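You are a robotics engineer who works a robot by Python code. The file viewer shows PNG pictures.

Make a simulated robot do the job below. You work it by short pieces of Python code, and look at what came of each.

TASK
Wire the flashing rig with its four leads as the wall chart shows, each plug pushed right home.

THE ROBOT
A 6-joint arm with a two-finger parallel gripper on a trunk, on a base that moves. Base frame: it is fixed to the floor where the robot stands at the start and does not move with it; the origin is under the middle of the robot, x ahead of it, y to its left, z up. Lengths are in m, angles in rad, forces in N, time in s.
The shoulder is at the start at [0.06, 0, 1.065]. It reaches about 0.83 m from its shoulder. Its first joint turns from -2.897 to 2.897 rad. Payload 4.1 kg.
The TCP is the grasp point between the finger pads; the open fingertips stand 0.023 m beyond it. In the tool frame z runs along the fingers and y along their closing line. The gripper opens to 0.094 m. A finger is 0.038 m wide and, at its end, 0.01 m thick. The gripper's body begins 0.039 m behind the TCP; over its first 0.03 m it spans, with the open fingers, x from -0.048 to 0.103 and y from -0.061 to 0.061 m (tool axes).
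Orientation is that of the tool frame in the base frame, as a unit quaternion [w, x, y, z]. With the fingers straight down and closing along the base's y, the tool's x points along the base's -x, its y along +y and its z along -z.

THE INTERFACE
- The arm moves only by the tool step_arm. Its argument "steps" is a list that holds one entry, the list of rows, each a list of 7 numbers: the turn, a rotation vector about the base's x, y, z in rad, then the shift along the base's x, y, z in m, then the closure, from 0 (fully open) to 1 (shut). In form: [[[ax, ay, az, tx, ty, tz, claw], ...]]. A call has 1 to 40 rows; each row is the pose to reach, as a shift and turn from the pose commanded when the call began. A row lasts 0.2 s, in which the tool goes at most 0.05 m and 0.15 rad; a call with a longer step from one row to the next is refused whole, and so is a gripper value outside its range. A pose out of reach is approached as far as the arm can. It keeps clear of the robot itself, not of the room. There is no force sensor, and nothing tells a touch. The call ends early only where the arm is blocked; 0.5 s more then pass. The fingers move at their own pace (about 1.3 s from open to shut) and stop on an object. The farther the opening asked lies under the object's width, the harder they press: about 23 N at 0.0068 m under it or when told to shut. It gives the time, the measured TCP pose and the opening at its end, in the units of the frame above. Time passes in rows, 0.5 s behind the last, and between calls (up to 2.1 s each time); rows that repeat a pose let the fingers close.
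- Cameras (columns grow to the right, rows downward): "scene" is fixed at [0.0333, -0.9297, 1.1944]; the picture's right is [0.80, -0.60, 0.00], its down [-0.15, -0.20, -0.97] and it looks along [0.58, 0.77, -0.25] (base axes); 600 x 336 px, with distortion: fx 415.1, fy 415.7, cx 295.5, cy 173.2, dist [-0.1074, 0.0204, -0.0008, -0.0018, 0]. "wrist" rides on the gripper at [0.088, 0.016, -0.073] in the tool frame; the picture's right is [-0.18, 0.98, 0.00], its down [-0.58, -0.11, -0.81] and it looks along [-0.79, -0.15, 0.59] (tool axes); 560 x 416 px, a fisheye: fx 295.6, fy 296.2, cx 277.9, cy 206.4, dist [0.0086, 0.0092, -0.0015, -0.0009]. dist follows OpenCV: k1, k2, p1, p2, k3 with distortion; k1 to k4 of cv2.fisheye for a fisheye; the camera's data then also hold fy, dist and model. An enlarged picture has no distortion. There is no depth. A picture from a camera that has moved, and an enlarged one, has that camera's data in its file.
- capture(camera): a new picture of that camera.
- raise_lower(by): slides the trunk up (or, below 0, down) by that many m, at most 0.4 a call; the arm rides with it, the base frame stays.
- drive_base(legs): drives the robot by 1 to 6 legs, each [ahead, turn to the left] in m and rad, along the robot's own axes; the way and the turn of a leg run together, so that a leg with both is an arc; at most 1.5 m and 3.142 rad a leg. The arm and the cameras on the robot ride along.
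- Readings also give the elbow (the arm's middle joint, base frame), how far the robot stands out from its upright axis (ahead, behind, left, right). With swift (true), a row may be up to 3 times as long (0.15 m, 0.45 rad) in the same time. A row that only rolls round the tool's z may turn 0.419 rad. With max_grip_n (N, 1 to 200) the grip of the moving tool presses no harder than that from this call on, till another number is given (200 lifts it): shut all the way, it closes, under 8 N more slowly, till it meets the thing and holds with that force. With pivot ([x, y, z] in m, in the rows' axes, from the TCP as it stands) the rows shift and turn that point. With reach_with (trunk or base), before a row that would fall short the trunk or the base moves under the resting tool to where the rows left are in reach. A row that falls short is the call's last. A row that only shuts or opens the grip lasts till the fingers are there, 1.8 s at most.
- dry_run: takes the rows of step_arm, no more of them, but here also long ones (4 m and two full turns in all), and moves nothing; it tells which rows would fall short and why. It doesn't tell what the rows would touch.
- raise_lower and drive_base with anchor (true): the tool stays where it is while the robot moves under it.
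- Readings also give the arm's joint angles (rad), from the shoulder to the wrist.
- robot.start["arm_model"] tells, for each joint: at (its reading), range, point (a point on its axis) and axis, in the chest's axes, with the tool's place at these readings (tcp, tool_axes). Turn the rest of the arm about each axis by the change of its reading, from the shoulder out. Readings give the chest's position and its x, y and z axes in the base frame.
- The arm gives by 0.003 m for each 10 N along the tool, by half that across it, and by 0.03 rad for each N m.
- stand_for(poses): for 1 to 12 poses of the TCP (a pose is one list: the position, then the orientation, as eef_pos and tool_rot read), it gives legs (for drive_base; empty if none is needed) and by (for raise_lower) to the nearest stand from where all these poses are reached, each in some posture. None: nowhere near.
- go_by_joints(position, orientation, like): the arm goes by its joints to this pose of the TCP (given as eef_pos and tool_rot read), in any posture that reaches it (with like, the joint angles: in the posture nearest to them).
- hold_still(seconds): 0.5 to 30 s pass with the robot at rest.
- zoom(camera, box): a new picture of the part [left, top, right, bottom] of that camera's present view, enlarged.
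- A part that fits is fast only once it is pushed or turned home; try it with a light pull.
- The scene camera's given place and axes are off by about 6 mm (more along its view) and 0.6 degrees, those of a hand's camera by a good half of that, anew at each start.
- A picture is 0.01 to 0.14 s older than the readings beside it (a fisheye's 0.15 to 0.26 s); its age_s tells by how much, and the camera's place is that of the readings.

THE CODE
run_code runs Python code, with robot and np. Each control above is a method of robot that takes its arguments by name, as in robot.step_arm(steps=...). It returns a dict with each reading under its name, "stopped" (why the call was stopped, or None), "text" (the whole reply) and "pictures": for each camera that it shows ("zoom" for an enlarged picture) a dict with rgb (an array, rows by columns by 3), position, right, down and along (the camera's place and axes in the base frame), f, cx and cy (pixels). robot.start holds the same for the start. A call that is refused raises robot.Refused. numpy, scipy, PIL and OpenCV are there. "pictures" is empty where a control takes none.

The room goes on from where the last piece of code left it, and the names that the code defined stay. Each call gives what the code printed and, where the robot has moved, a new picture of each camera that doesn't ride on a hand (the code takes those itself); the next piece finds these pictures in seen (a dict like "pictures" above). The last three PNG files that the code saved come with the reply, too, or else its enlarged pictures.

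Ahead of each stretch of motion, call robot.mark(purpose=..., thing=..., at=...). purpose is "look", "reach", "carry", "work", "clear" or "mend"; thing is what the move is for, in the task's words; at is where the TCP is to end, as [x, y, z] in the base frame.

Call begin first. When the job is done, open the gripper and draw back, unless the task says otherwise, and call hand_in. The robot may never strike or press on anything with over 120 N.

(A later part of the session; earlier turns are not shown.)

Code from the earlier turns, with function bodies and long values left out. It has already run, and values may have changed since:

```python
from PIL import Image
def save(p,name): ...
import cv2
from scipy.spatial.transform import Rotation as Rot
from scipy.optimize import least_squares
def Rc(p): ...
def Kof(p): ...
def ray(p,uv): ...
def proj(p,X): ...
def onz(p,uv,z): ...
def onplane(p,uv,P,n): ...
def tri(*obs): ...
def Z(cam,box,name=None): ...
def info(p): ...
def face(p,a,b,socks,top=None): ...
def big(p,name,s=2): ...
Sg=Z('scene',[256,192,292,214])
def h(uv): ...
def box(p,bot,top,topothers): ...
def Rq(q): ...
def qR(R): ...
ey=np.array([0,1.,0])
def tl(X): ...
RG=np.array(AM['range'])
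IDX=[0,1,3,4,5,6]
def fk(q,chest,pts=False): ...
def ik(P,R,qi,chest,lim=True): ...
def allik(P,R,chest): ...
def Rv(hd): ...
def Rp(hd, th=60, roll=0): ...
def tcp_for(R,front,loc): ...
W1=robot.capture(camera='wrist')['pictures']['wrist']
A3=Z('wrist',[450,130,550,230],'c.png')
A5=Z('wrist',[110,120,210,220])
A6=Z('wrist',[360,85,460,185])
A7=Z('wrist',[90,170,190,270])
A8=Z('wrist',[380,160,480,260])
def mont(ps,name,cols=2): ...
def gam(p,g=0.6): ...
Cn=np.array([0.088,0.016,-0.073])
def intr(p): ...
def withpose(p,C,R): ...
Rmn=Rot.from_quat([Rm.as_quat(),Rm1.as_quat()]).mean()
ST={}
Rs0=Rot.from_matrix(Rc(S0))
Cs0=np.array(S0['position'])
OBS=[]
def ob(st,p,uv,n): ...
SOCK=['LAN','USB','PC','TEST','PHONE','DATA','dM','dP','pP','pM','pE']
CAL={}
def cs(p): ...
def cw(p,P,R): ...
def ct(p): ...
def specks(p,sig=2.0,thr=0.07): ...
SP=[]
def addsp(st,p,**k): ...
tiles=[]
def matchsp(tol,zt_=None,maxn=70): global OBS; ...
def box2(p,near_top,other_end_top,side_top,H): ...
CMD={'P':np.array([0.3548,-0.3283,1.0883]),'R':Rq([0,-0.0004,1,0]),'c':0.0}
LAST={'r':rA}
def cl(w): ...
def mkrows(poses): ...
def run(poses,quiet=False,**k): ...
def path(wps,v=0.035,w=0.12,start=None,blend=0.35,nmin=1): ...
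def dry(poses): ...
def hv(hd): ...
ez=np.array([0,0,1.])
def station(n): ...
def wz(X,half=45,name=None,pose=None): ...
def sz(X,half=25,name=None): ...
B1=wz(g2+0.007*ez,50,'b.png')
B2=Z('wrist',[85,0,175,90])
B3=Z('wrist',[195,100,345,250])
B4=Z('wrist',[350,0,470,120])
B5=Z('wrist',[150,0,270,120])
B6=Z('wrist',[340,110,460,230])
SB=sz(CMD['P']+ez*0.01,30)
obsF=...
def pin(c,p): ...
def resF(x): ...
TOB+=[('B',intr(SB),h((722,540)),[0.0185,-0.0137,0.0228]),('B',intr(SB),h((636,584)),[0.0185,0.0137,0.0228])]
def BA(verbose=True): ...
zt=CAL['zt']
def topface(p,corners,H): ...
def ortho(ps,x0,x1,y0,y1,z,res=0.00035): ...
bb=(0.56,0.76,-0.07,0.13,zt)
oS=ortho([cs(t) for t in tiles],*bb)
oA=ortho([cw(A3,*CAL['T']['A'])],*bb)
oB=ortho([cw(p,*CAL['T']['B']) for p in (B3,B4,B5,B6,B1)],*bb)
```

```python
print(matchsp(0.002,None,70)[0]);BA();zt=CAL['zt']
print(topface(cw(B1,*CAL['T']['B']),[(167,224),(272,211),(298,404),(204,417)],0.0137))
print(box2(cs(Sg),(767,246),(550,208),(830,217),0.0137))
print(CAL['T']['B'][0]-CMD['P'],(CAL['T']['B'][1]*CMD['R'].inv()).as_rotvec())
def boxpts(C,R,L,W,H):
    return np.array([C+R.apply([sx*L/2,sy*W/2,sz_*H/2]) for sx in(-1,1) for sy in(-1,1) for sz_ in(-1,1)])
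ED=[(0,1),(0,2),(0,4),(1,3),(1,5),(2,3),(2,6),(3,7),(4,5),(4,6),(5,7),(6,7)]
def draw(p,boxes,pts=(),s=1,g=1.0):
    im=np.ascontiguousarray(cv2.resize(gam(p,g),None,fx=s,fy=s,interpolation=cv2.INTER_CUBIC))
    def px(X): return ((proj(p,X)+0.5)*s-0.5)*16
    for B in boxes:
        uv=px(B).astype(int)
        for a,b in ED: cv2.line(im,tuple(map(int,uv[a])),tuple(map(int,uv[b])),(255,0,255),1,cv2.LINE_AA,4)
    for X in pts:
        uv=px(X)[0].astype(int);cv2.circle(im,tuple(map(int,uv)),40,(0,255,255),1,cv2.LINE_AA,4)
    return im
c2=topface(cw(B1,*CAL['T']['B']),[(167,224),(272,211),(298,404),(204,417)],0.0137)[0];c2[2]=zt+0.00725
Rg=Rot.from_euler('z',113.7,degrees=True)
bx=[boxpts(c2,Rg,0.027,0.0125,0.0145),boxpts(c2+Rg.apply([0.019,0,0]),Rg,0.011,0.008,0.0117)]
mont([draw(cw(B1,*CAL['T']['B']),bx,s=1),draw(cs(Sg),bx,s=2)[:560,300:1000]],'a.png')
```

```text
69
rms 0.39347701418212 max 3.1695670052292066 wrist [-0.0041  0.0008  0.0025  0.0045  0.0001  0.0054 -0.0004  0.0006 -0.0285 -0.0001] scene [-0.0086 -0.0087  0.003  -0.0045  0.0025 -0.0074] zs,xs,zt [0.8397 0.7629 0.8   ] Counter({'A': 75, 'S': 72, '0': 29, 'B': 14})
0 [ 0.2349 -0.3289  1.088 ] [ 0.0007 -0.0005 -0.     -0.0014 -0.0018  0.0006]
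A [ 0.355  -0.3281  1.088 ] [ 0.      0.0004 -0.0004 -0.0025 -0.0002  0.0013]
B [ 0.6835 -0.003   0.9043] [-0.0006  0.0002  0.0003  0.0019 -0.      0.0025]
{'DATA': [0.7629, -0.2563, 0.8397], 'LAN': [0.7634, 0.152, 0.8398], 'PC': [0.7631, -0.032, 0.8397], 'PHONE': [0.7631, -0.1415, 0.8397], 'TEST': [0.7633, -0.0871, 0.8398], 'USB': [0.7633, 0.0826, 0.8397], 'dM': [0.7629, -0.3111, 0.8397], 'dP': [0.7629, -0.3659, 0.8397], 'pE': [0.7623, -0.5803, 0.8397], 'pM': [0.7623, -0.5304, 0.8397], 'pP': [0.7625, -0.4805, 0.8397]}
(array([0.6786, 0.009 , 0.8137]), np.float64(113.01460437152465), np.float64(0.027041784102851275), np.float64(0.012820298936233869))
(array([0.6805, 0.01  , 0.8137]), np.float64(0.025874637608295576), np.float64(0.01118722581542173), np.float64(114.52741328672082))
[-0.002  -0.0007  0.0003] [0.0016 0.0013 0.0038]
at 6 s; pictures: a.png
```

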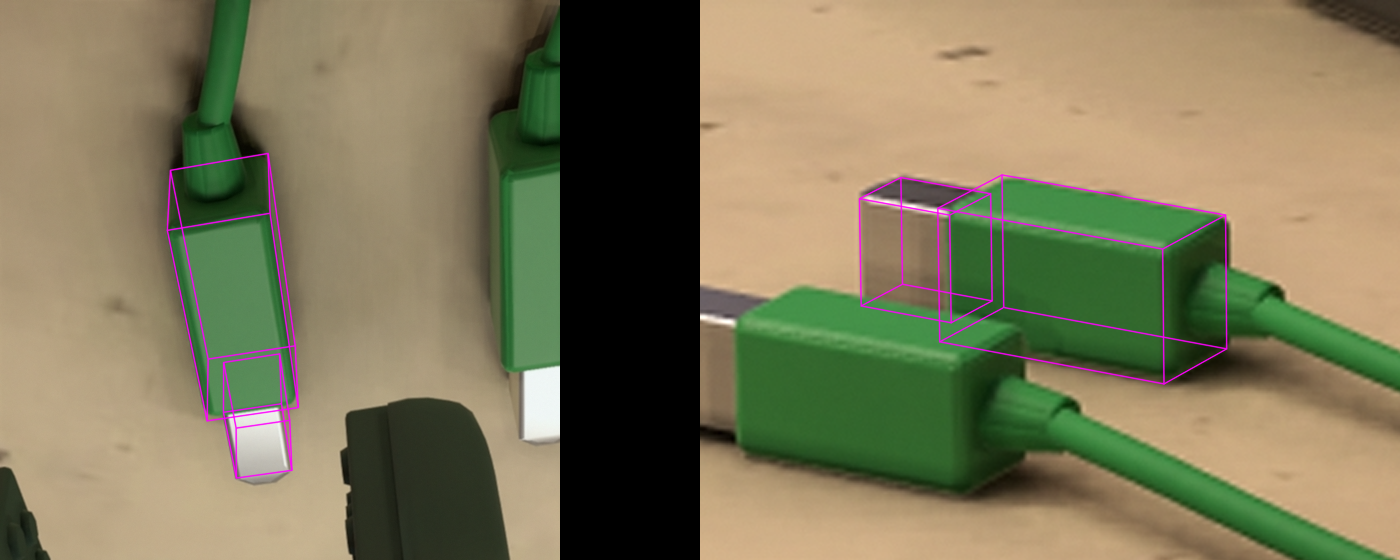

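```python
OFF=np.array([-0.002,-0.0007,0.0003])
def tipover(C,hd,side,W,H,wopen,back=0.014):
    """side=+1: falls to the plug's left, -1: to its right"""
    fw,lf=hv(hd);d=side*lf;hc=H-0.0035;R=Rv(hd);c=cl(wopen)
    def P(s,hh): return np.array([C[0],C[1],zt])-back*fw+d*(-W/2+s+wopen/2)+ez*(hh+0.023)-OFF
    rad=np.hypot(W,hc);a=np.arctan2(W,H);s1=W-W*np.cos(a)+hc*np.sin(a);h1=W*np.sin(a)+hc*np.cos(a);k=(h1-hc)/s1
    ps=path([(P(-0.0045,H+0.012),R,c),(P(-0.004,hc-0.0016),R,c)],v=0.025)
    for s in np.linspace(-0.0015,s1,5): ps.append((P(s,hc+k*s),R,c))
    ps+=[(P(s1+0.003,rad),R,c),(P(s1+0.0055,rad),R,c)]
    return ps
ps=tipover([0.679,0.0092],113.8,-1,0.0122,0.0145,0.026)
for p in ps: print(p[0])
robot.mark(purpose='work',thing='green lead',at=(ps[-1][0]+OFF).tolist())
run(ps)
X=np.array([0.69,0.014,0.807])
C1=wz(X,60,'a.png');SC=sz(X,22);big(SC,'b.png')
```

```text
[ 0.6859 -0.0023  0.8981]
[ 0.687  -0.0022  0.8801]
[ 0.6884 -0.002   0.8561]
[ 0.6891 -0.0018  0.8381]
[ 0.6893 -0.0017  0.8321]
[ 0.6916 -0.0007  0.8329]
[0.6942 0.0004 0.8344]
[0.6968 0.0016 0.836 ]
[0.6994 0.0027 0.8375]
[0.7021 0.0039 0.839 ]
[0.7048 0.0051 0.8391]
[0.7071 0.0061 0.8391]
t 8.6 stopped None rows 12 cmd [0.7071 0.0061 0.8391] meas-cmd mm [ 0.2  0.5 -0.4] rot mrad [-2.8 -0.6  0.5] fk-cmd [-0.4 -0.1 -1.2] [-3.6  0.3 -3.6] open 0.0261 q [-0.012, 0.894, 0.0, 1.478, -0.005, 0.77, -1.967] [-0.495, 0.095]
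at 9 s; pictures: scene, a.png, b.png
```

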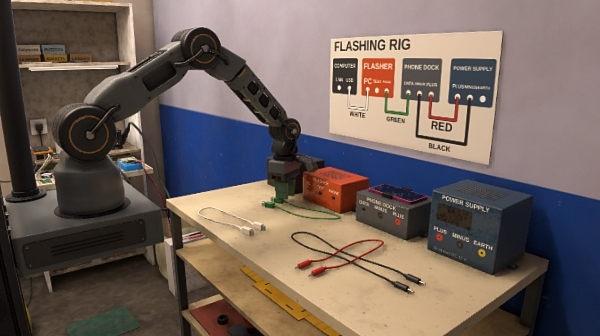

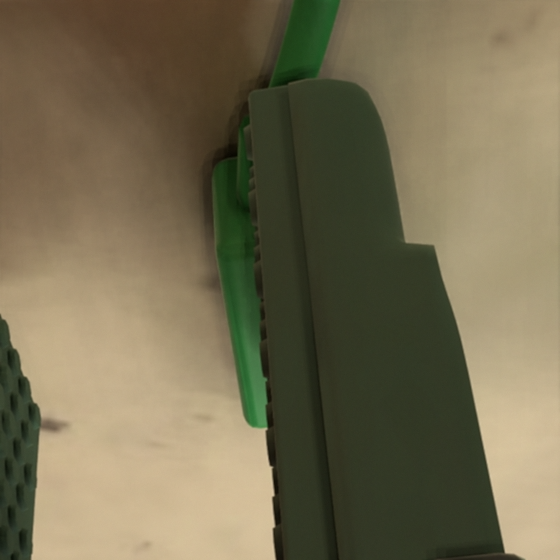

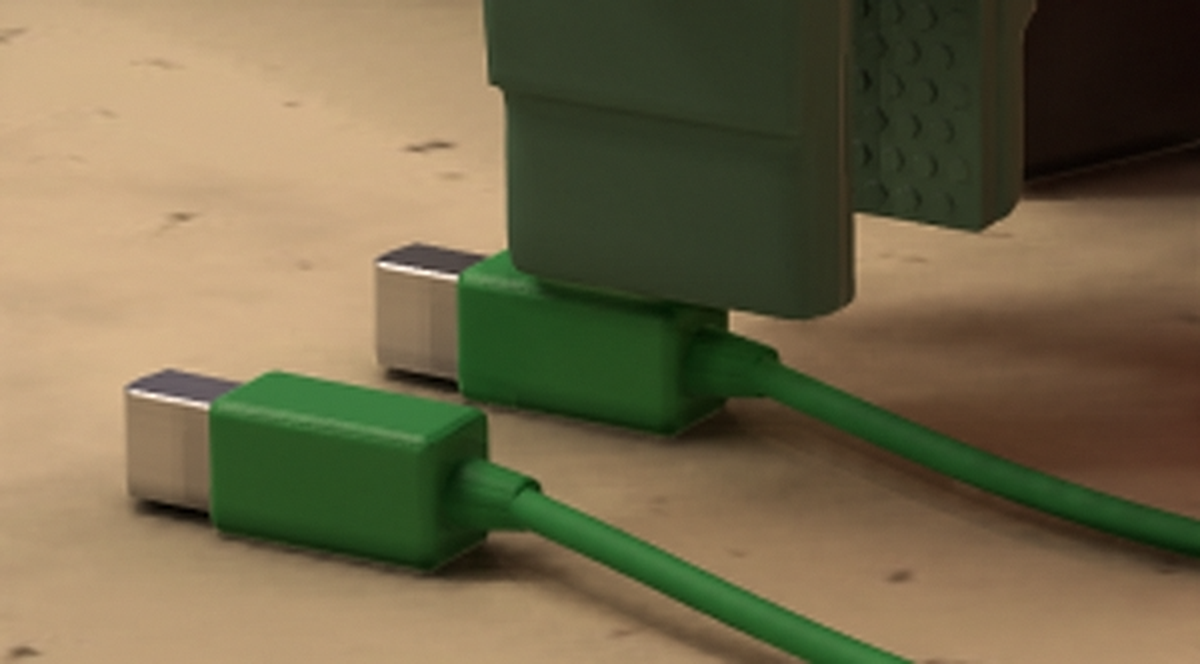

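```python
p=cs(SC)
box(p,(672,436),(668,312),[(458,275),(728,290)])
print('finger tip corner far',onplane(p,h((975,232)),CMD['P']+CMD['R'].apply([0.0186,0,0]),CMD['R'].apply([1,0,0])),'expected',CMD['P']+CMD['R'].apply([0.0186,-0.0137,0.023]))
print('finger tip corner near',onplane(p,h((856,303)),CMD['P']+CMD['R'].apply([0.0186,0,0]),CMD['R'].apply([1,0,0])),'expected',CMD['P']+CMD['R'].apply([0.0186,0.0137,0.023]))
print(onz(cw(C1,CMD['P'],CMD['R']),(215,160),zt),onz(cw(C1,CMD['P'],CMD['R']),(50,425),zt))
print(onz(cw(B3,*CAL['T']['B']),(134,76),zt))
Sg2=Z('scene',[255,185,355,235]);big(Sg2,'a.png')
```

```text
H 0.013965884261067374
[ 0.6876 -0.0017  0.814 ] [array([0.6768, 0.0222, 0.814 ]), array([0.697 , 0.0005, 0.814 ])] [np.float64(0.026206628916982857), np.float64(0.009686729576355736)]
finger tip corner far [ 0.7252 -0.0063  0.8167] expected [ 0.7271 -0.0054  0.8161]
finger tip corner near [ 0.7015 -0.0167  0.8162] expected [ 0.7021 -0.0164  0.8161]
[0.6989 0.0028 0.8   ] [0.7084 0.048  0.8   ]
[0.7076 0.0474 0.8   ]
at 9 s; pictures: a.png
```

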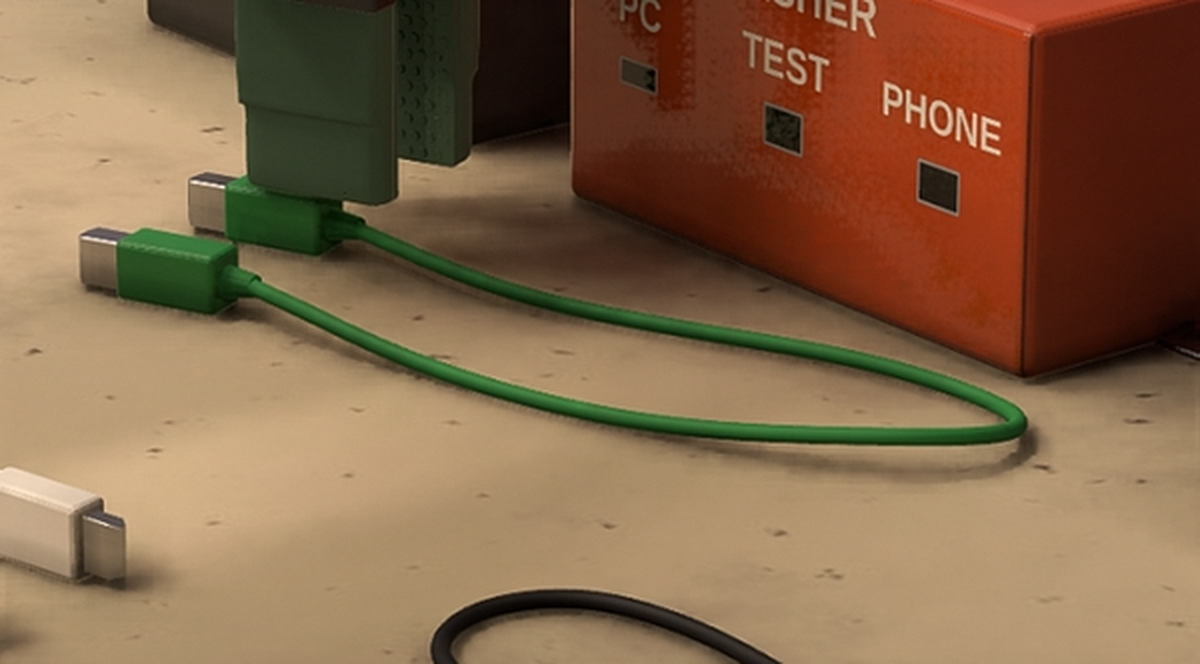

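```python
OFF=np.array([-0.0012,-0.0005,0.0002])
class Roll:
    def __init__(s,C,hd,side,W,H,g,back=0.012):
        s.fw,lf=hv(hd);s.d=side*lf;s.side=side;s.hd=hd;s.W,s.H,s.g=W,H,g
        s.piv=np.array([C[0],C[1],zt])-back*s.fw+s.d*W/2
    def R(s,phi): return Rot.from_rotvec(-s.side*np.radians(phi)*s.fw)*Rv(s.hd)
    def pose(s,x,hh,phi,off,c):
        # (x,hh): a point on the fingertip line, 'off' behind its middle along the closing line
        a=np.radians(phi);u=np.cos(a)*s.d-np.sin(a)*ez;up=np.sin(a)*s.d+np.cos(a)*ez
        return (s.piv+x*s.d+hh*ez+off*u+0.023*up-OFF,s.R(phi),c)
    def held(s,phi,c,dg=0):
        a=np.radians(phi);g=s.g+dg
        return s.pose(g*np.sin(a)-s.W/2*np.cos(a),g*np.cos(a)+s.W/2*np.sin(a),phi,0,c)
RL=Roll([0.6876,0.0122],114,+1,0.012,0.014,0.010)
cg=cl(0.0095)
ps=path([(RL.held(0,cl(0.026),0.0075)),RL.held(0,cl(0.022))],v=0.008,blend=0.2)
ps+=[RL.held(0,cg)]*4
ps+=[RL.held(a,cg) for a in (3,9,16,23,30,36,39,40)]
dry(ps)
robot.mark(purpose='mend',thing='green lead',at=(ps[-1][0]+OFF).tolist())
run(ps)
X=RL.piv+0.012*RL.fw+0.008*ez
C1=wz(X,60,'a.png');SC=sz(X,22);big(SC,'b.png');big(Z('scene',[255,185,355,235]),'c.png')
```

```text
would fall short: row 14, 15, 16, 17 (row 14: joint 6 at its end (1 is at the shoulder); short by 0.004 m and 0.105 rad; another posture of the arm reaches the last pose; with reach_with the robot looks for a place from which the rows are in reach)
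t 12.2 stopped None rows 17 cmd [ 0.673  -0.0075  0.829 ] meas-cmd mm [6.6 3.7 3.9] rot mrad [-107.9  253.    -2.3] fk-cmd [7.4 2.9 3.3] [-108.6  252.8   -0.3] open 0.0125 q [0.08, 0.745, 0.0, 1.883, 0.974, 0.243, -2.99] [-0.495, 0.095]
at 12 s; pictures: scene, a.png, b.png, c.png
```

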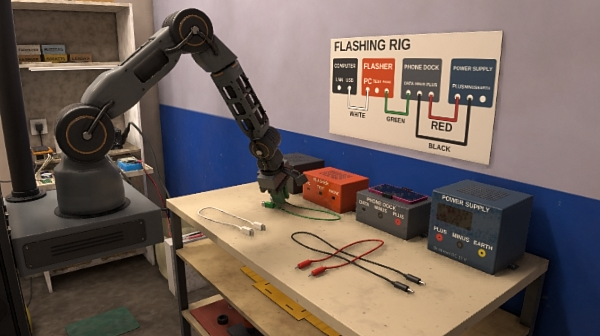

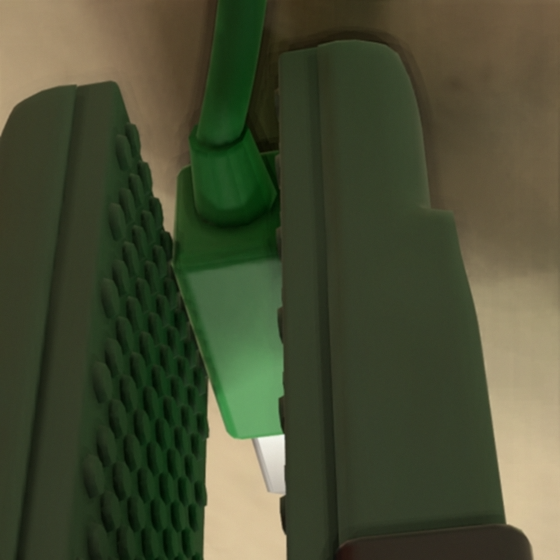

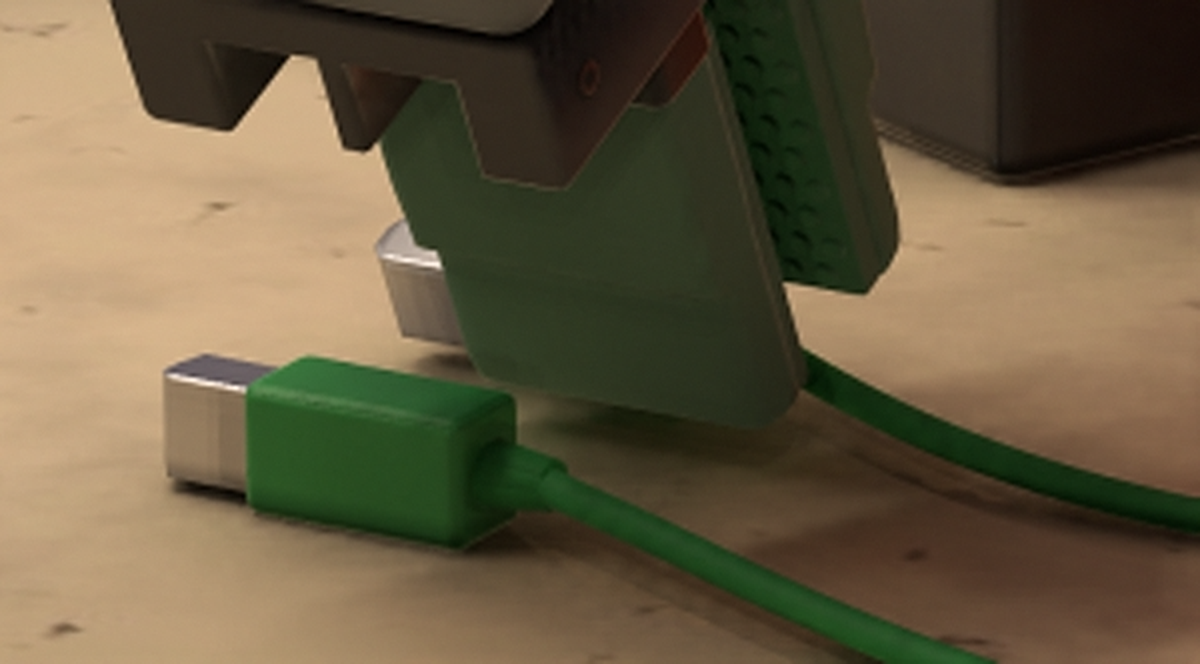

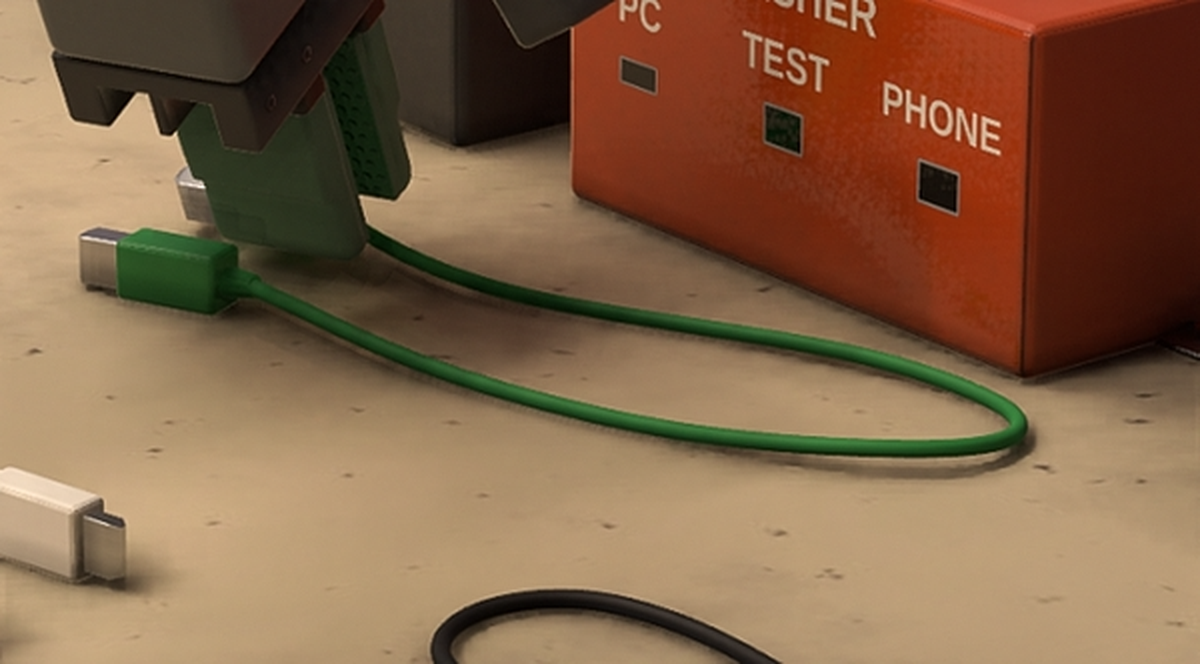

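```python
r=LAST['r'];print(r['text'])
print(robot.dry_run(steps=[[[0,0,0,0,0,0,cg]]])['text'])
p=ct(C1)
for n,uv in [('rear top',(173,268)),('front top',(227,439)),('rear bottom',(176,166))]: print(n,onplane(p,uv,[0,-0.0062,0],ey))
d=robot.dry_run(steps=[[[0,0,0,0,0,0.002,cg]]]);print({k:v for k,v in d.items() if k!='text'})
CH=np.array([0.1203,0.0002,1.0642])
def joints(poses,q=None,show=True):
    q=np.array(LAST['r']['joint angles'] if q is None else q,float);out=[]
    for P,R,c in poses:
        q,e=ik(P,R,q,CH,lim=False);out.append(q)
        if show: print(np.round(q[IDX],2),'' if e<1e-3 else 'ERR %.4f'%e,'' if np.all((q[IDX]>RG[IDX,0])&(q[IDX]<RG[IDX,1])) else 'LIMIT')
    return out
Pm=np.array(r['eef_pos']);Rm_=Rq(r['tool_rot']);print(fk(r['joint angles'],CH)[0],Pm)
```

```text
time_s: 12.2
eef_pos: [0.6796, -0.0038, 0.8329]
tool_rot: [-0.177, 0.819, -0.534, 0.113]
opening: 0.0125
joint angles: [0.08, 0.745, 0.0, 1.883, 0.974, 0.243, -2.99]
elbow: [0.4175, -0.0213, 1.2717]
out of reach, approached as far as the arm can: row 14 (row 14: joint 6 at its end (1 is at the shoulder); short by 0.004 m and 0.105 rad)
joints allow a turn about the tool's z of: [5.934, 0.0]
trunk travel left (down, up): [-0.495, 0.095]
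robot x, y, heading: [0.1179, -0.0006, 0.001]
stands out: [0.597, 0.255, 0.268, 0.268]
chest position: [0.1201, -0.0001, 1.0647]
chest axes: [[1.0, 0.0014, -0.0001], [-0.0014, 1.0, -0.0001], [0.0001, 0.0001, 1.0]]
every row is in reach
rear top [ 0.0005 -0.0062  0.0184]
front top [-0.0251 -0.0062  0.018 ]
rear bottom [ 0.0014 -0.0062  0.0319]
{'stopped': None, 'every row is in reach': '', 'pictures': {}}
[ 0.6804 -0.0045  0.8323] [ 0.6796 -0.0038  0.8329]
at 12 s; pictures: scene
```

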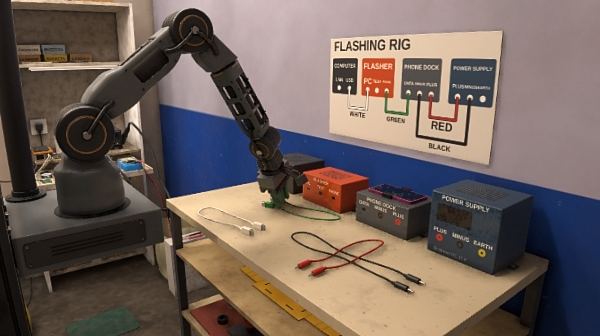

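```python
OFF=np.zeros(3)
CMD.update(P=np.array([0.6797,-0.0040,0.8331]),R=Rot.concatenate([Rm_,fk(r['joint angles'],CH)[1]]).mean(),c=cg)
def go(ps,**k):
    d=robot.dry_run(steps=[mkrows(ps)])
    if 'every row is in reach' not in d['text']: print('NOT RUN:',d['text']);return None
    return run(ps,**k)
RL=Roll([0.688,0.062],70,+1,0.0125,0.014,0.0092)
def up(p,dz): return (p[0]+ez*dz,p[1],p[2])
m1=up(Roll([0.688,0.018],108,+1,0.0125,0.014,0.0092).held(10,cg),0.012)
m2=up(Roll([0.688,0.045],78,+1,0.0125,0.014,0.0092).held(14,cg),0.014)
ps=path([m1,m2,up(RL.held(38,cg),0.006),up(RL.held(40,cg),0.0007)],v=0.012,w=0.11)
qs=joints(ps)
```

```text
[ 0.07  0.74  1.87  0.82  0.25 -2.82]  
[ 0.05  0.74  1.83  0.47  0.31 -2.42]  
[ 0.02  0.76  1.76  0.2   0.42 -2.1 ]  
[ 0.    0.76  1.73  0.1   0.47 -1.92]  
[-0.02  0.75  1.75  0.05  0.44 -1.75]  
[-0.04  0.74  1.77 -0.01  0.42 -1.57]  
[-0.06  0.73  1.79 -0.08  0.4  -1.38]  
[-0.09  0.73  1.81 -0.18  0.36 -1.17]  
[-0.11  0.71  1.86 -0.38  0.29 -0.89]  
[-0.15  0.7   1.91 -0.85  0.22 -0.36]  
[-0.18  0.7   1.97 -1.54  0.23  0.39]  
[-0.22  0.72  2.02 -1.95  0.34  0.87]  
[-0.25  0.74  2.04 -2.1   0.42  1.06]  
[-0.25  0.75  2.04 -2.14  0.45  1.11]
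at 12 s; pictures: none, as the robot has not moved
```

```python
RL=Roll([0.692,0.062],60,+1,0.0125,0.014,0.0092)
m2=up(Roll([0.69,0.05],66,+1,0.0125,0.014,0.0092).held(14,cg),0.014)
ps=path([m1,m2,up(RL.held(38,cg),0.006),up(RL.held(40,cg),0.0007)],v=0.012,w=0.10)
qs=joints(ps,show=False);print(np.abs(np.diff(qs,axis=0)).max(0),qs[-1])
robot.mark(purpose='mend',thing='green lead',at=ps[-1][0].tolist())
if go(ps):
    X=RL.piv+0.012*RL.fw+0.008*ez
    C1=wz(X,60,'a.png');SC=sz(X,22);big(SC,'b.png');big(Z('scene',[245,180,355,235]),'c.png')
```

```text
[0.0384 0.0205 0.     0.0619 0.3986 0.1031 0.4457] [-0.2983  0.7729  0.      1.977  -1.8041  0.5051  0.9546]
t 15.9 stopped None rows 17 cmd [0.6668 0.0627 0.8294] meas-cmd mm [0.5 0.1 2.7] rot mrad [-11.5  -5.7   2.5] fk-cmd [ 2.8 -0.2  1.7] [-10.7  -8.5   0.5] open 0.0126 q [-0.3, 0.775, 0.0, 1.97, -1.803, 0.517, 0.949] [-0.495, 0.095]
at 16 s; pictures: scene, a.png, b.png, c.png
```

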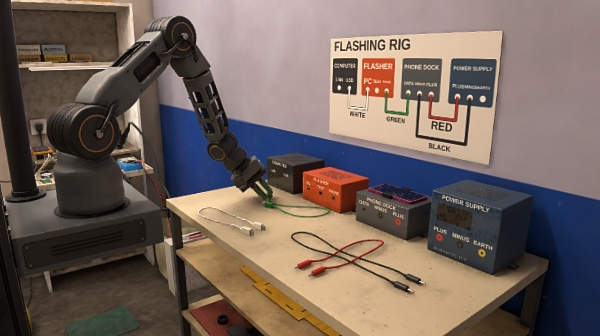

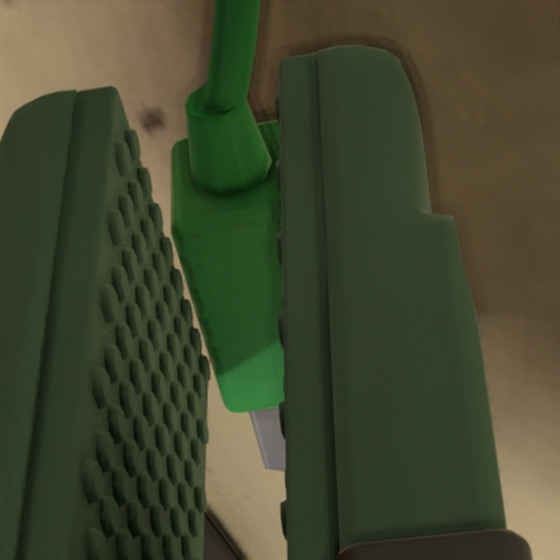

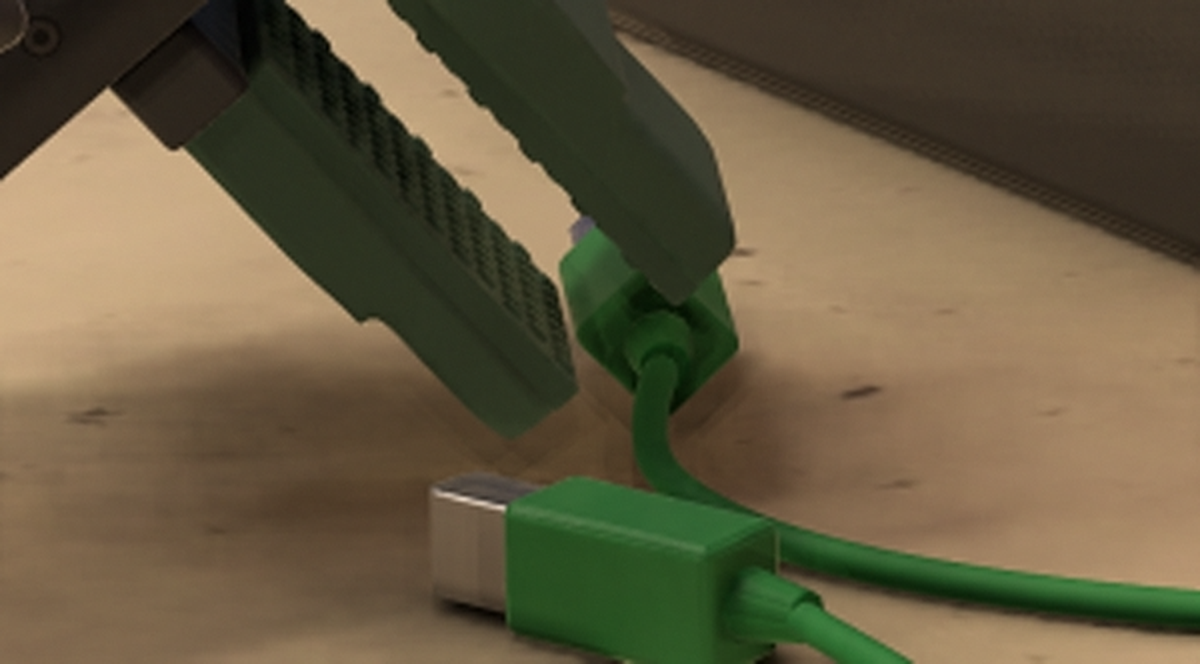

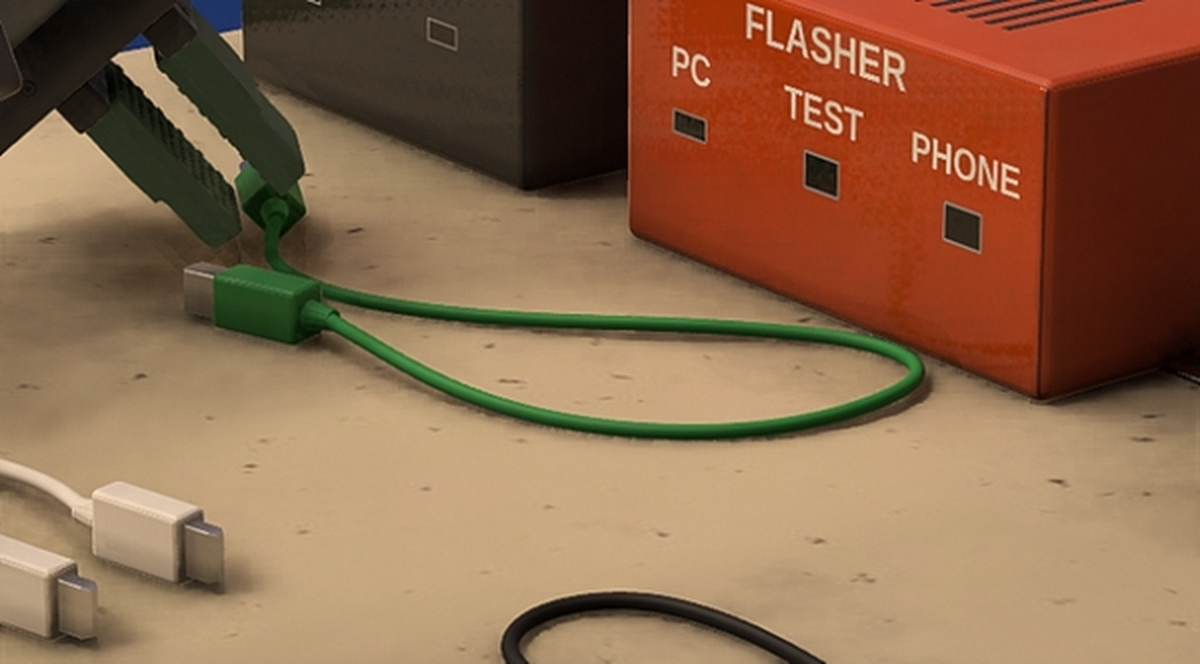

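```python
p=ct(C1)
for n,uv in [('rear top',(171,228)),('front top',(226,413)),('rear bottom',(171,140))]: print(n,onplane(p,uv,[0,-0.0062,0],ey))
r=LAST['r'];Pf,Rf=fk(r['joint angles'],CH);Pm=(np.array(r['eef_pos'])+Pf+[-0.0006,0.0003,0.001])/2;Rm_=Rf
def tw(X): return Pm+Rm_.apply(X)
pc=cs(SC);nx=Rm_.apply([1,0,0])
for n,uv,xx,exp in [('upper pad edge',(678,307),0.0186,[0.0186,-0.0069,0.023]),('lower pad edge',(579,388),0.0186,[0.0186,0.0069,0.023]),('lower outer',(510,438),0.017,[0.017,0.0163,0.023]),('plug pivot',(668,420),0.001,None),('plug near bottom',(742,342),0.001,None),('plug far top',(575,345),0.001,None)]:
    X=onplane(pc,h(uv),tw([xx,0,0]),nx);print(n,X,'tool',Rm_.inv().apply(X-Pm),None if exp is None else tw(exp))
```

```text
rear top [ 0.002  -0.0062  0.023 ]
front top [-0.0245 -0.0062  0.0219]
rear bottom [ 0.0037 -0.0062  0.0338]
upper pad edge [0.6762 0.0366 0.819 ] tool [ 0.0186 -0.0066  0.0231] [0.6763 0.0365 0.8193]
lower pad edge [0.6667 0.042  0.8102] tool [0.0186 0.0074 0.0227] [0.6673 0.0417 0.8103]
lower outer [0.661  0.0471 0.8043] tool [0.017  0.017  0.0222] [0.6619 0.0466 0.8041]
plug pivot [0.6848 0.0518 0.8003] tool [0.001  0.0057 0.0372] None
plug near bottom [0.6921 0.0477 0.809 ] tool [ 0.001  -0.0063  0.036 ] None
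plug far top [0.6761 0.0569 0.8094] tool [0.001  0.0074 0.0236] None
at 16 s; pictures: none, as the robot has not moved
```

```python
print(Pm-CMD['P'])
OFF=np.array([0.0014,0.0001,0.0021])
RL.piv=np.array([0.6848,0.0518,zt])-0.0*RL.fw+0.001*RL.fw
def sweep(RL,tab): return [RL.pose(x*1e-3,hh*1e-3,ph,w*1e-3/2,cl(w*1e-3)) for x,hh,ph,w in tab]
cur=(CMD['P'],CMD['R'],cl(0.0155))
ps=[cur]+sweep(RL,[(-0.5,18.4,40,15.5),(1.2,17.0,38,15.5),(4,16.6,35,15.5),(6.5,16,30,19),(9,14.9,24,22.5),(10.5,14.2,17,26),(9,16,11,26),(3,19,5,26),(-4,20.5,1,26),(-6,21,0,26)])
print([np.round((p[0]-CMD['P'])*1e3,1) for p in ps])
robot.mark(purpose='mend',thing='green lead',at=(ps[-1][0]+OFF).tolist())
if go(ps):
    X=RL.piv+0.012*RL.fw+0.008*ez+0.007*RL.d
    C1=wz(X,60,'a.png');SC=sz(X,22);big(SC,'b.png');big(Z('scene',[245,180,355,235]),'c.png')
```

```text
[0.0013 0.0001 0.0027]
[array([0., 0., 0.]), array([-0.4, -0. , -0.4]), array([-1.5,  0.6, -1.1]), array([-3.3,  1.6, -0.5]), array([-5.6,  3. , -0.3]), array([-7.7,  4.2, -0.1]), array([-8.6,  4.7,  0.9]), array([-5.6,  3. ,  4.6]), array([ 1.5, -1.1,  9.3]), array([ 9. , -5.4, 11.8]), array([11. , -6.6, 12.5])]
t 18.5 stopped None rows 11 cmd [0.6778 0.0561 0.8419] meas-cmd mm [ 1.  -0.7  0.9] rot mrad [-1.7 -1.   4.5] fk-cmd [ 1.7 -0.9 -0.6] [-1.2 -1.8  5.4] open 0.0259 q [-0.11, 0.826, 0.0, 1.602, -0.002, 0.712, -0.941] [-0.495, 0.095]
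at 19 s; pictures: scene, a.png, b.png, c.png
```

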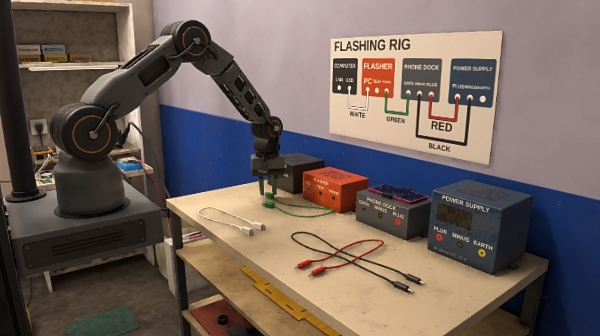

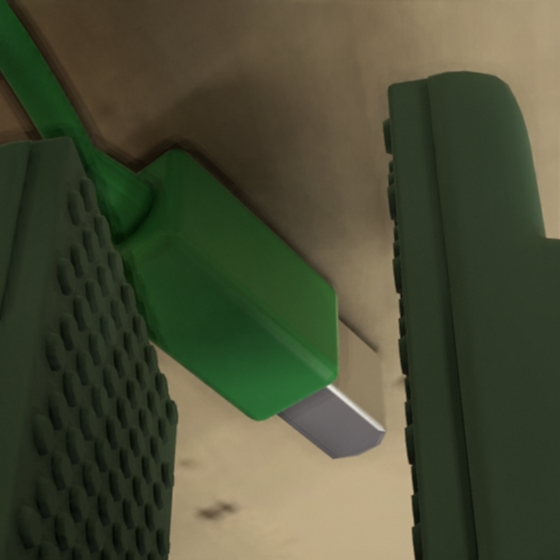

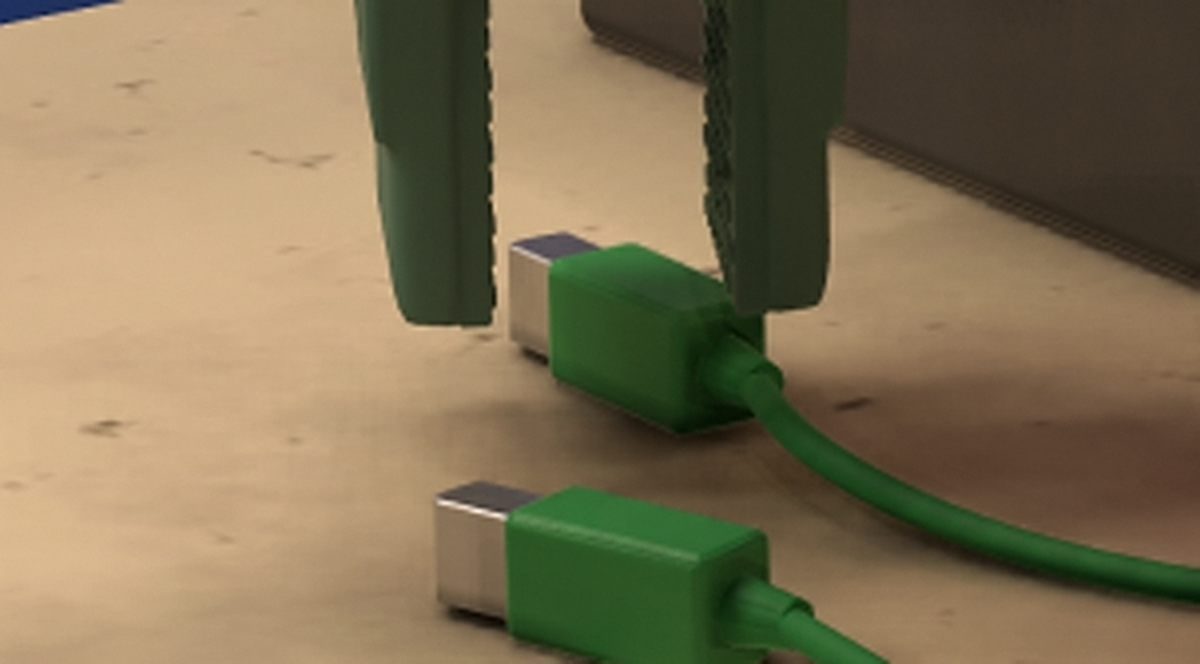

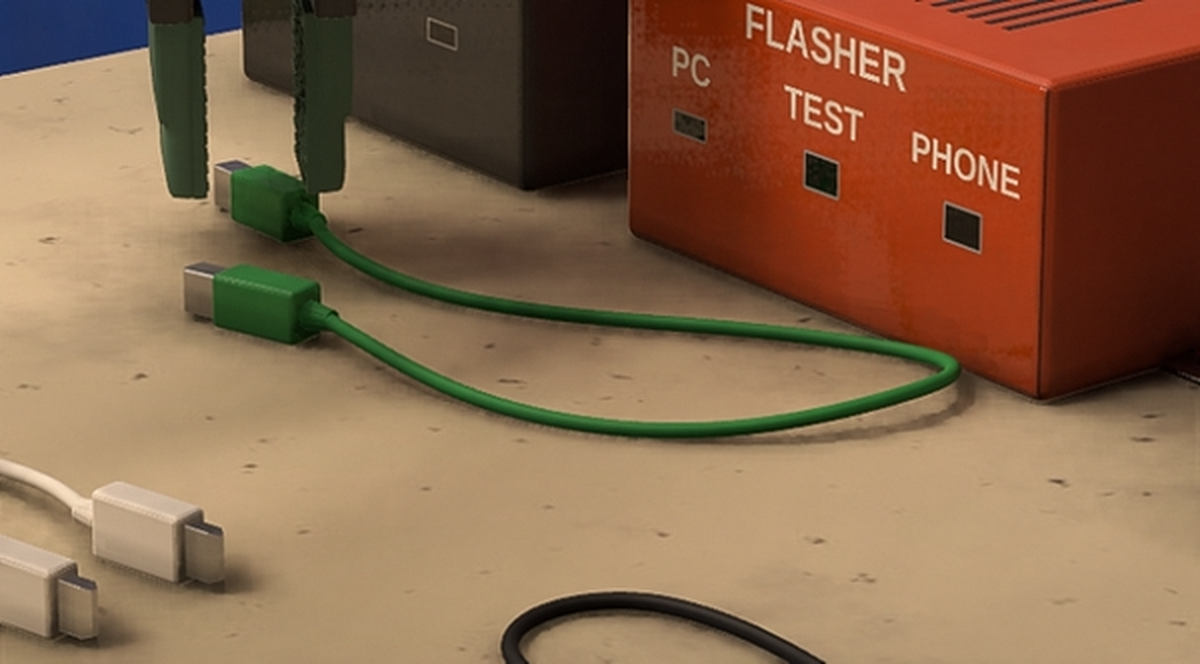

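```python
def now():
    r=LAST['r'];Pf,Rf=fk(r['joint angles'],chest_now())
    return (np.array(r['eef_pos'])+2*(Pf+[-0.0006,0.0003,0.001]))/3,Rot.concatenate([Rf,Rf,Rq(r['tool_rot'])]).mean()
def chest_now(): return np.array([0.1203,0.0002,1.0642+(-0.495-LAST['r']['trunk travel left (down, up)'][0])])
Pm,Rm_=now();print(Pm)
p=cw(C1,Pm,Rm_)
a=onz(p,(178,149),zt);b=onz(p,(338,291),zt);print(a,b,np.degrees(np.arctan2(*(b-a)[1::-1])),np.linalg.norm(b-a))
a=onz(p,(337,380),zt+0.014);b=onz(p,(259,421),zt+0.014);print(a,b,np.linalg.norm(b-a))
box(cs(SC),(680,434),(683,318),[(550,262),(765,312)])
print('rail',[onplane(ct(W1),uv,[0.0253,0,0],np.array([1.,0,0])) for uv in [(100.5,260.5),(456,232),(84,324),(477,311),(88,331),(476,321)]])
for dz in (0,-0.15,-0.2):
    RL=Roll([0.68,0.066],97,+1,0.0125,0.014,0.009,back=0.006);q=np.array(LAST['r']['joint angles'])
    o=[]
    for a in (0,10,20,30,35):
        P,R,c=RL.held(a,cg);q,e=ik(P,R,q,CH+ez*dz,lim=False);o.append(np.round(q[[4,5,6]],2).tolist())
    print(dz,o)
```

```text
[0.6789 0.0555 0.8425]
[0.6867 0.0497 0.8   ] [0.6863 0.0764 0.8   ] 90.80811073426821 0.02678676424446967
[0.6868 0.0763 0.814 ] [0.698 0.076 0.814] 0.01121204819565453
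H 0.013809160562644807
[0.6863 0.0503 0.8138] [array([0.6859, 0.0769, 0.8138]), array([0.695 , 0.0465, 0.8138])] [np.float64(0.026614054364372603), np.float64(0.0094395036990028)]
rail [array([ 0.0253, -0.0472, -0.0391]), array([ 0.0253,  0.0472, -0.0396]), array([ 0.0253, -0.0472, -0.0584]), array([ 0.0253,  0.0468, -0.0586]), array([ 0.0253, -0.045 , -0.0602]), array([ 0.0253,  0.046 , -0.0607])]
0 [[0.0, 0.7, -1.57], [0.0, 0.43, -1.58], [0.01, 0.16, -1.58], [-0.02, -0.12, -1.56], [-0.01, -0.26, -1.56]]
-0.15 [[0.0, 1.0, -1.57], [0.0, 0.76, -1.57], [0.0, 0.51, -1.58], [0.01, 0.25, -1.58], [0.02, 0.12, -1.6]]
-0.2 [[0.0, 1.12, -1.57], [0.0, 0.89, -1.57], [0.0, 0.64, -1.58], [0.01, 0.39, -1.58], [0.01, 0.26, -1.58]]
at 19 s; pictures: none, as the robot has not moved
```

```python
robot.mark(purpose='mend',thing='green lead',at=Pm.tolist())
r=robot.raise_lower(by=-0.2,anchor=True);LAST['r']=r;print(r['text'])
print(now()[0]-Pm,(now()[1]*Rm_.inv()).as_rotvec())
C2=wz(X,60,'a.png')
```

```text
time_s: 22.0
eef_pos: [0.6793, 0.0561, 0.8434]
tool_rot: [0.001, -0.502, 0.865, -0.002]
opening: 0.0259
joint angles: [-0.11, 0.49, 0.0, 1.497, -0.002, 1.15, -0.939]
elbow: [0.3587, 0.019, 1.1241]
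trunk travel left (down, up): [-0.295, 0.295]
robot x, y, heading: [0.1179, -0.0006, 0.001]
stands out: [0.614, 0.255, 0.268, 0.268]
chest position: [0.1196, -0.0001, 0.8655]
chest axes: [[1.0, 0.0014, 0.0001], [-0.0014, 1.0, 0.0], [-0.0001, 0.0, 1.0]]
[0.0003 0.0002 0.0011] [-0.0004 -0.0029 -0.0018]
at 22 s; pictures: scene, a.png
```

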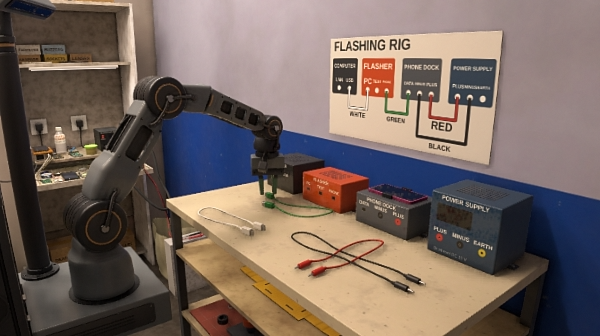

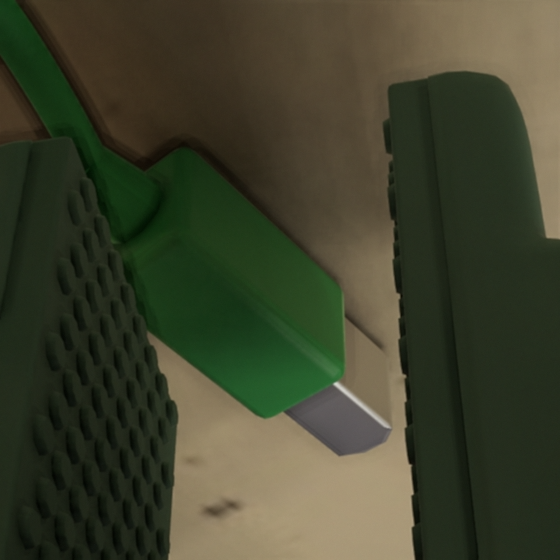

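```python
Pm,Rm_=now();CMD.update(P=Pm,R=Rm_);OFF=np.zeros(3)
RL=Roll([0.6923,0.0632],91,+1,0.0125,0.014,0.009,back=0.007)
cg=cl(0.0085)
ps=path([RL.held(0,cl(0.026),0.010),RL.held(0,cl(0.022))],v=0.008,w=0.13,blend=0.3)
ps+=[RL.held(0,cg)]*3
ps+=[RL.held(a,cg) for a in (2,7,14,21,28,33,35)]
robot.mark(purpose='mend',thing='green lead',at=ps[-1][0].tolist())
def fingers(P,R,w):
    return [np.array([P+R.apply([sx*0.019,s*(w/2+(0.005+sy*0.005)),0.008+sz_*0.015]) for sx in(-1,1) for sy in(-1,1) for sz_ in(-1,1)]) for s in (-1,1)]
if go(ps):
    X=RL.piv+0.007*RL.fw+0.008*ez
    Pm,Rm_=now();print(Pm-CMD['P'])
    C1=wz(X,60,'a.png');SC=sz(X,22);Image.fromarray(draw(cs(SC),fingers(Pm,Rm_,LAST['r']['opening']),s=2)).save('b.png');big(Z('scene',[245,180,355,235]),'c.png')
```

```text
t 26.4 stopped None rows 18 cmd [0.6729 0.0559 0.8298] meas-cmd mm [ 1.2  1.3 -0.5] rot mrad [ 0.2 -2.2 -4. ] fk-cmd [ 1.4  0.4 -2. ] [ 0.2 -3.2 -3.3] open 0.0124 q [-0.138, 0.25, 0.0, 2.007, -0.257, 0.283, -1.222] [-0.295, 0.295]
[ 0.0009  0.0009 -0.0009]
at 26 s; pictures: scene, a.png, b.png, c.png
```

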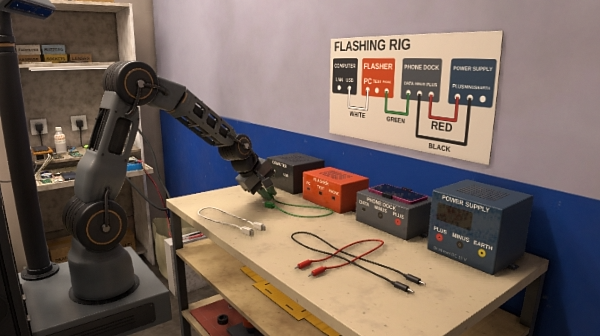

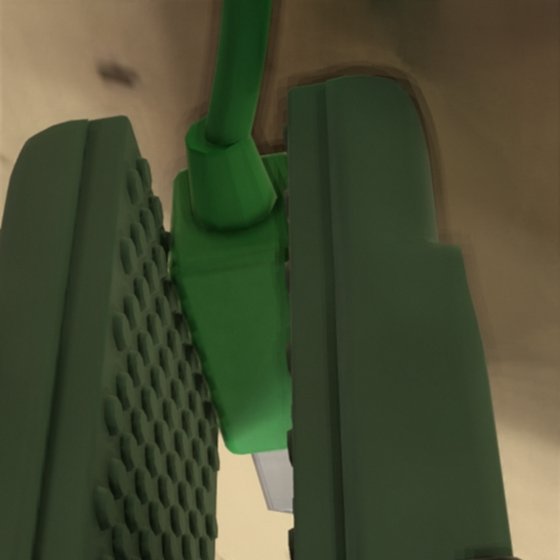

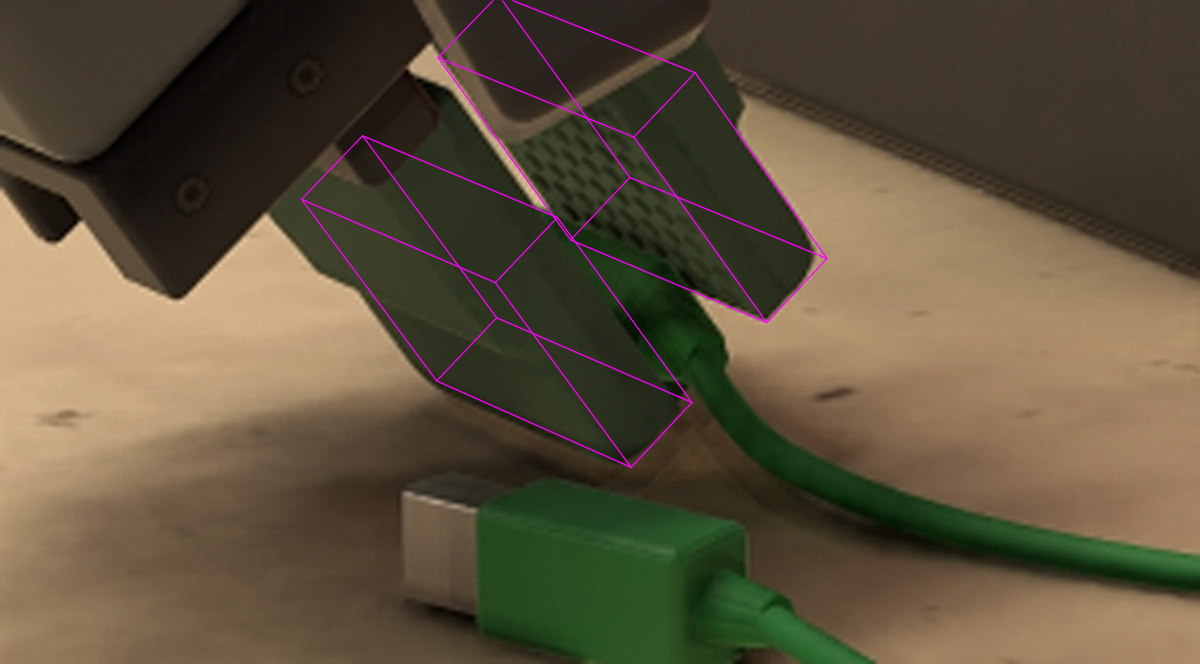

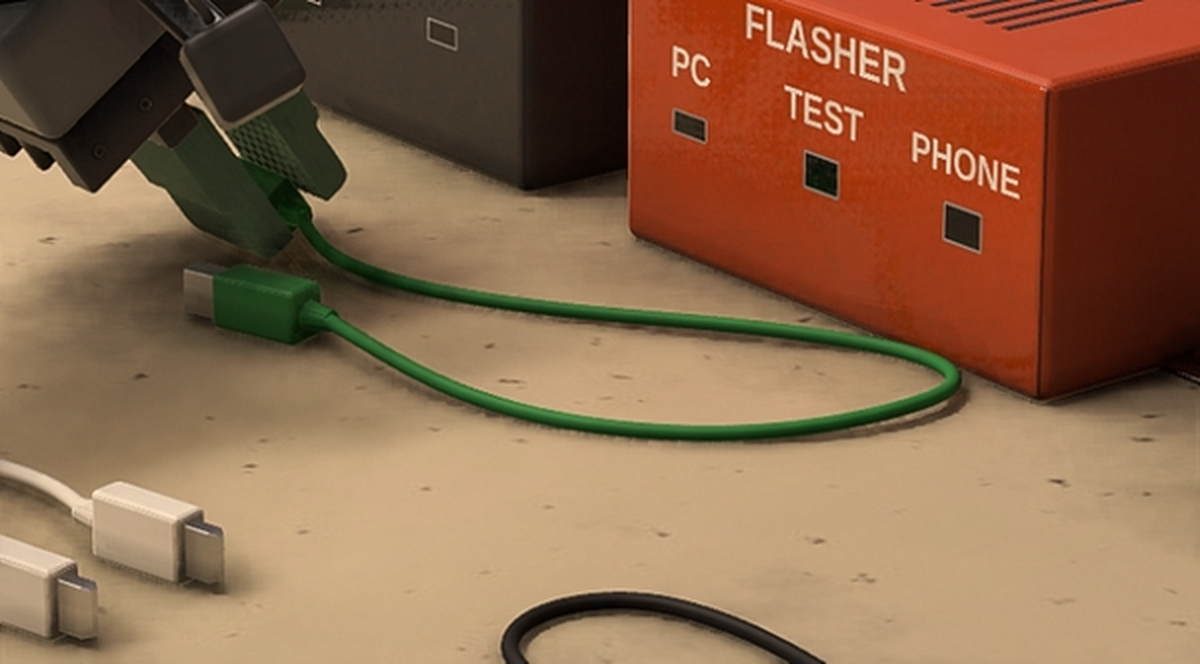

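```python
p=ct(C1)
for n,uv in [('rear top',(170,276)),('front top',(228,455)),('rear bottom',(173,172))]:
    X_=onplane(p,uv,[0,-0.0062,0],ey);print(n,X_,Pm+Rm_.apply(X_))
print('pivot',Pm+Rm_.apply([0.006,0.0062,0.032]),'upper edge',Pm+Rm_.apply([0,-0.0062,0.023]),'lower outer',Pm+Rm_.apply([0,0.0162,0.023]))
```

```text
rear top [ 0.0054 -0.0062  0.0167] [0.6887 0.0516 0.8188]
front top [-0.0206 -0.0062  0.0167] [0.6883 0.0775 0.8189]
rear bottom [ 0.0065 -0.0062  0.0299] [0.6963 0.0506 0.808 ]
pivot [0.6873 0.0509 0.7992] upper edge [0.6922 0.057  0.8137] lower outer [0.6739 0.0568 0.8008]
at 26 s; pictures: none, as the robot has not moved
```

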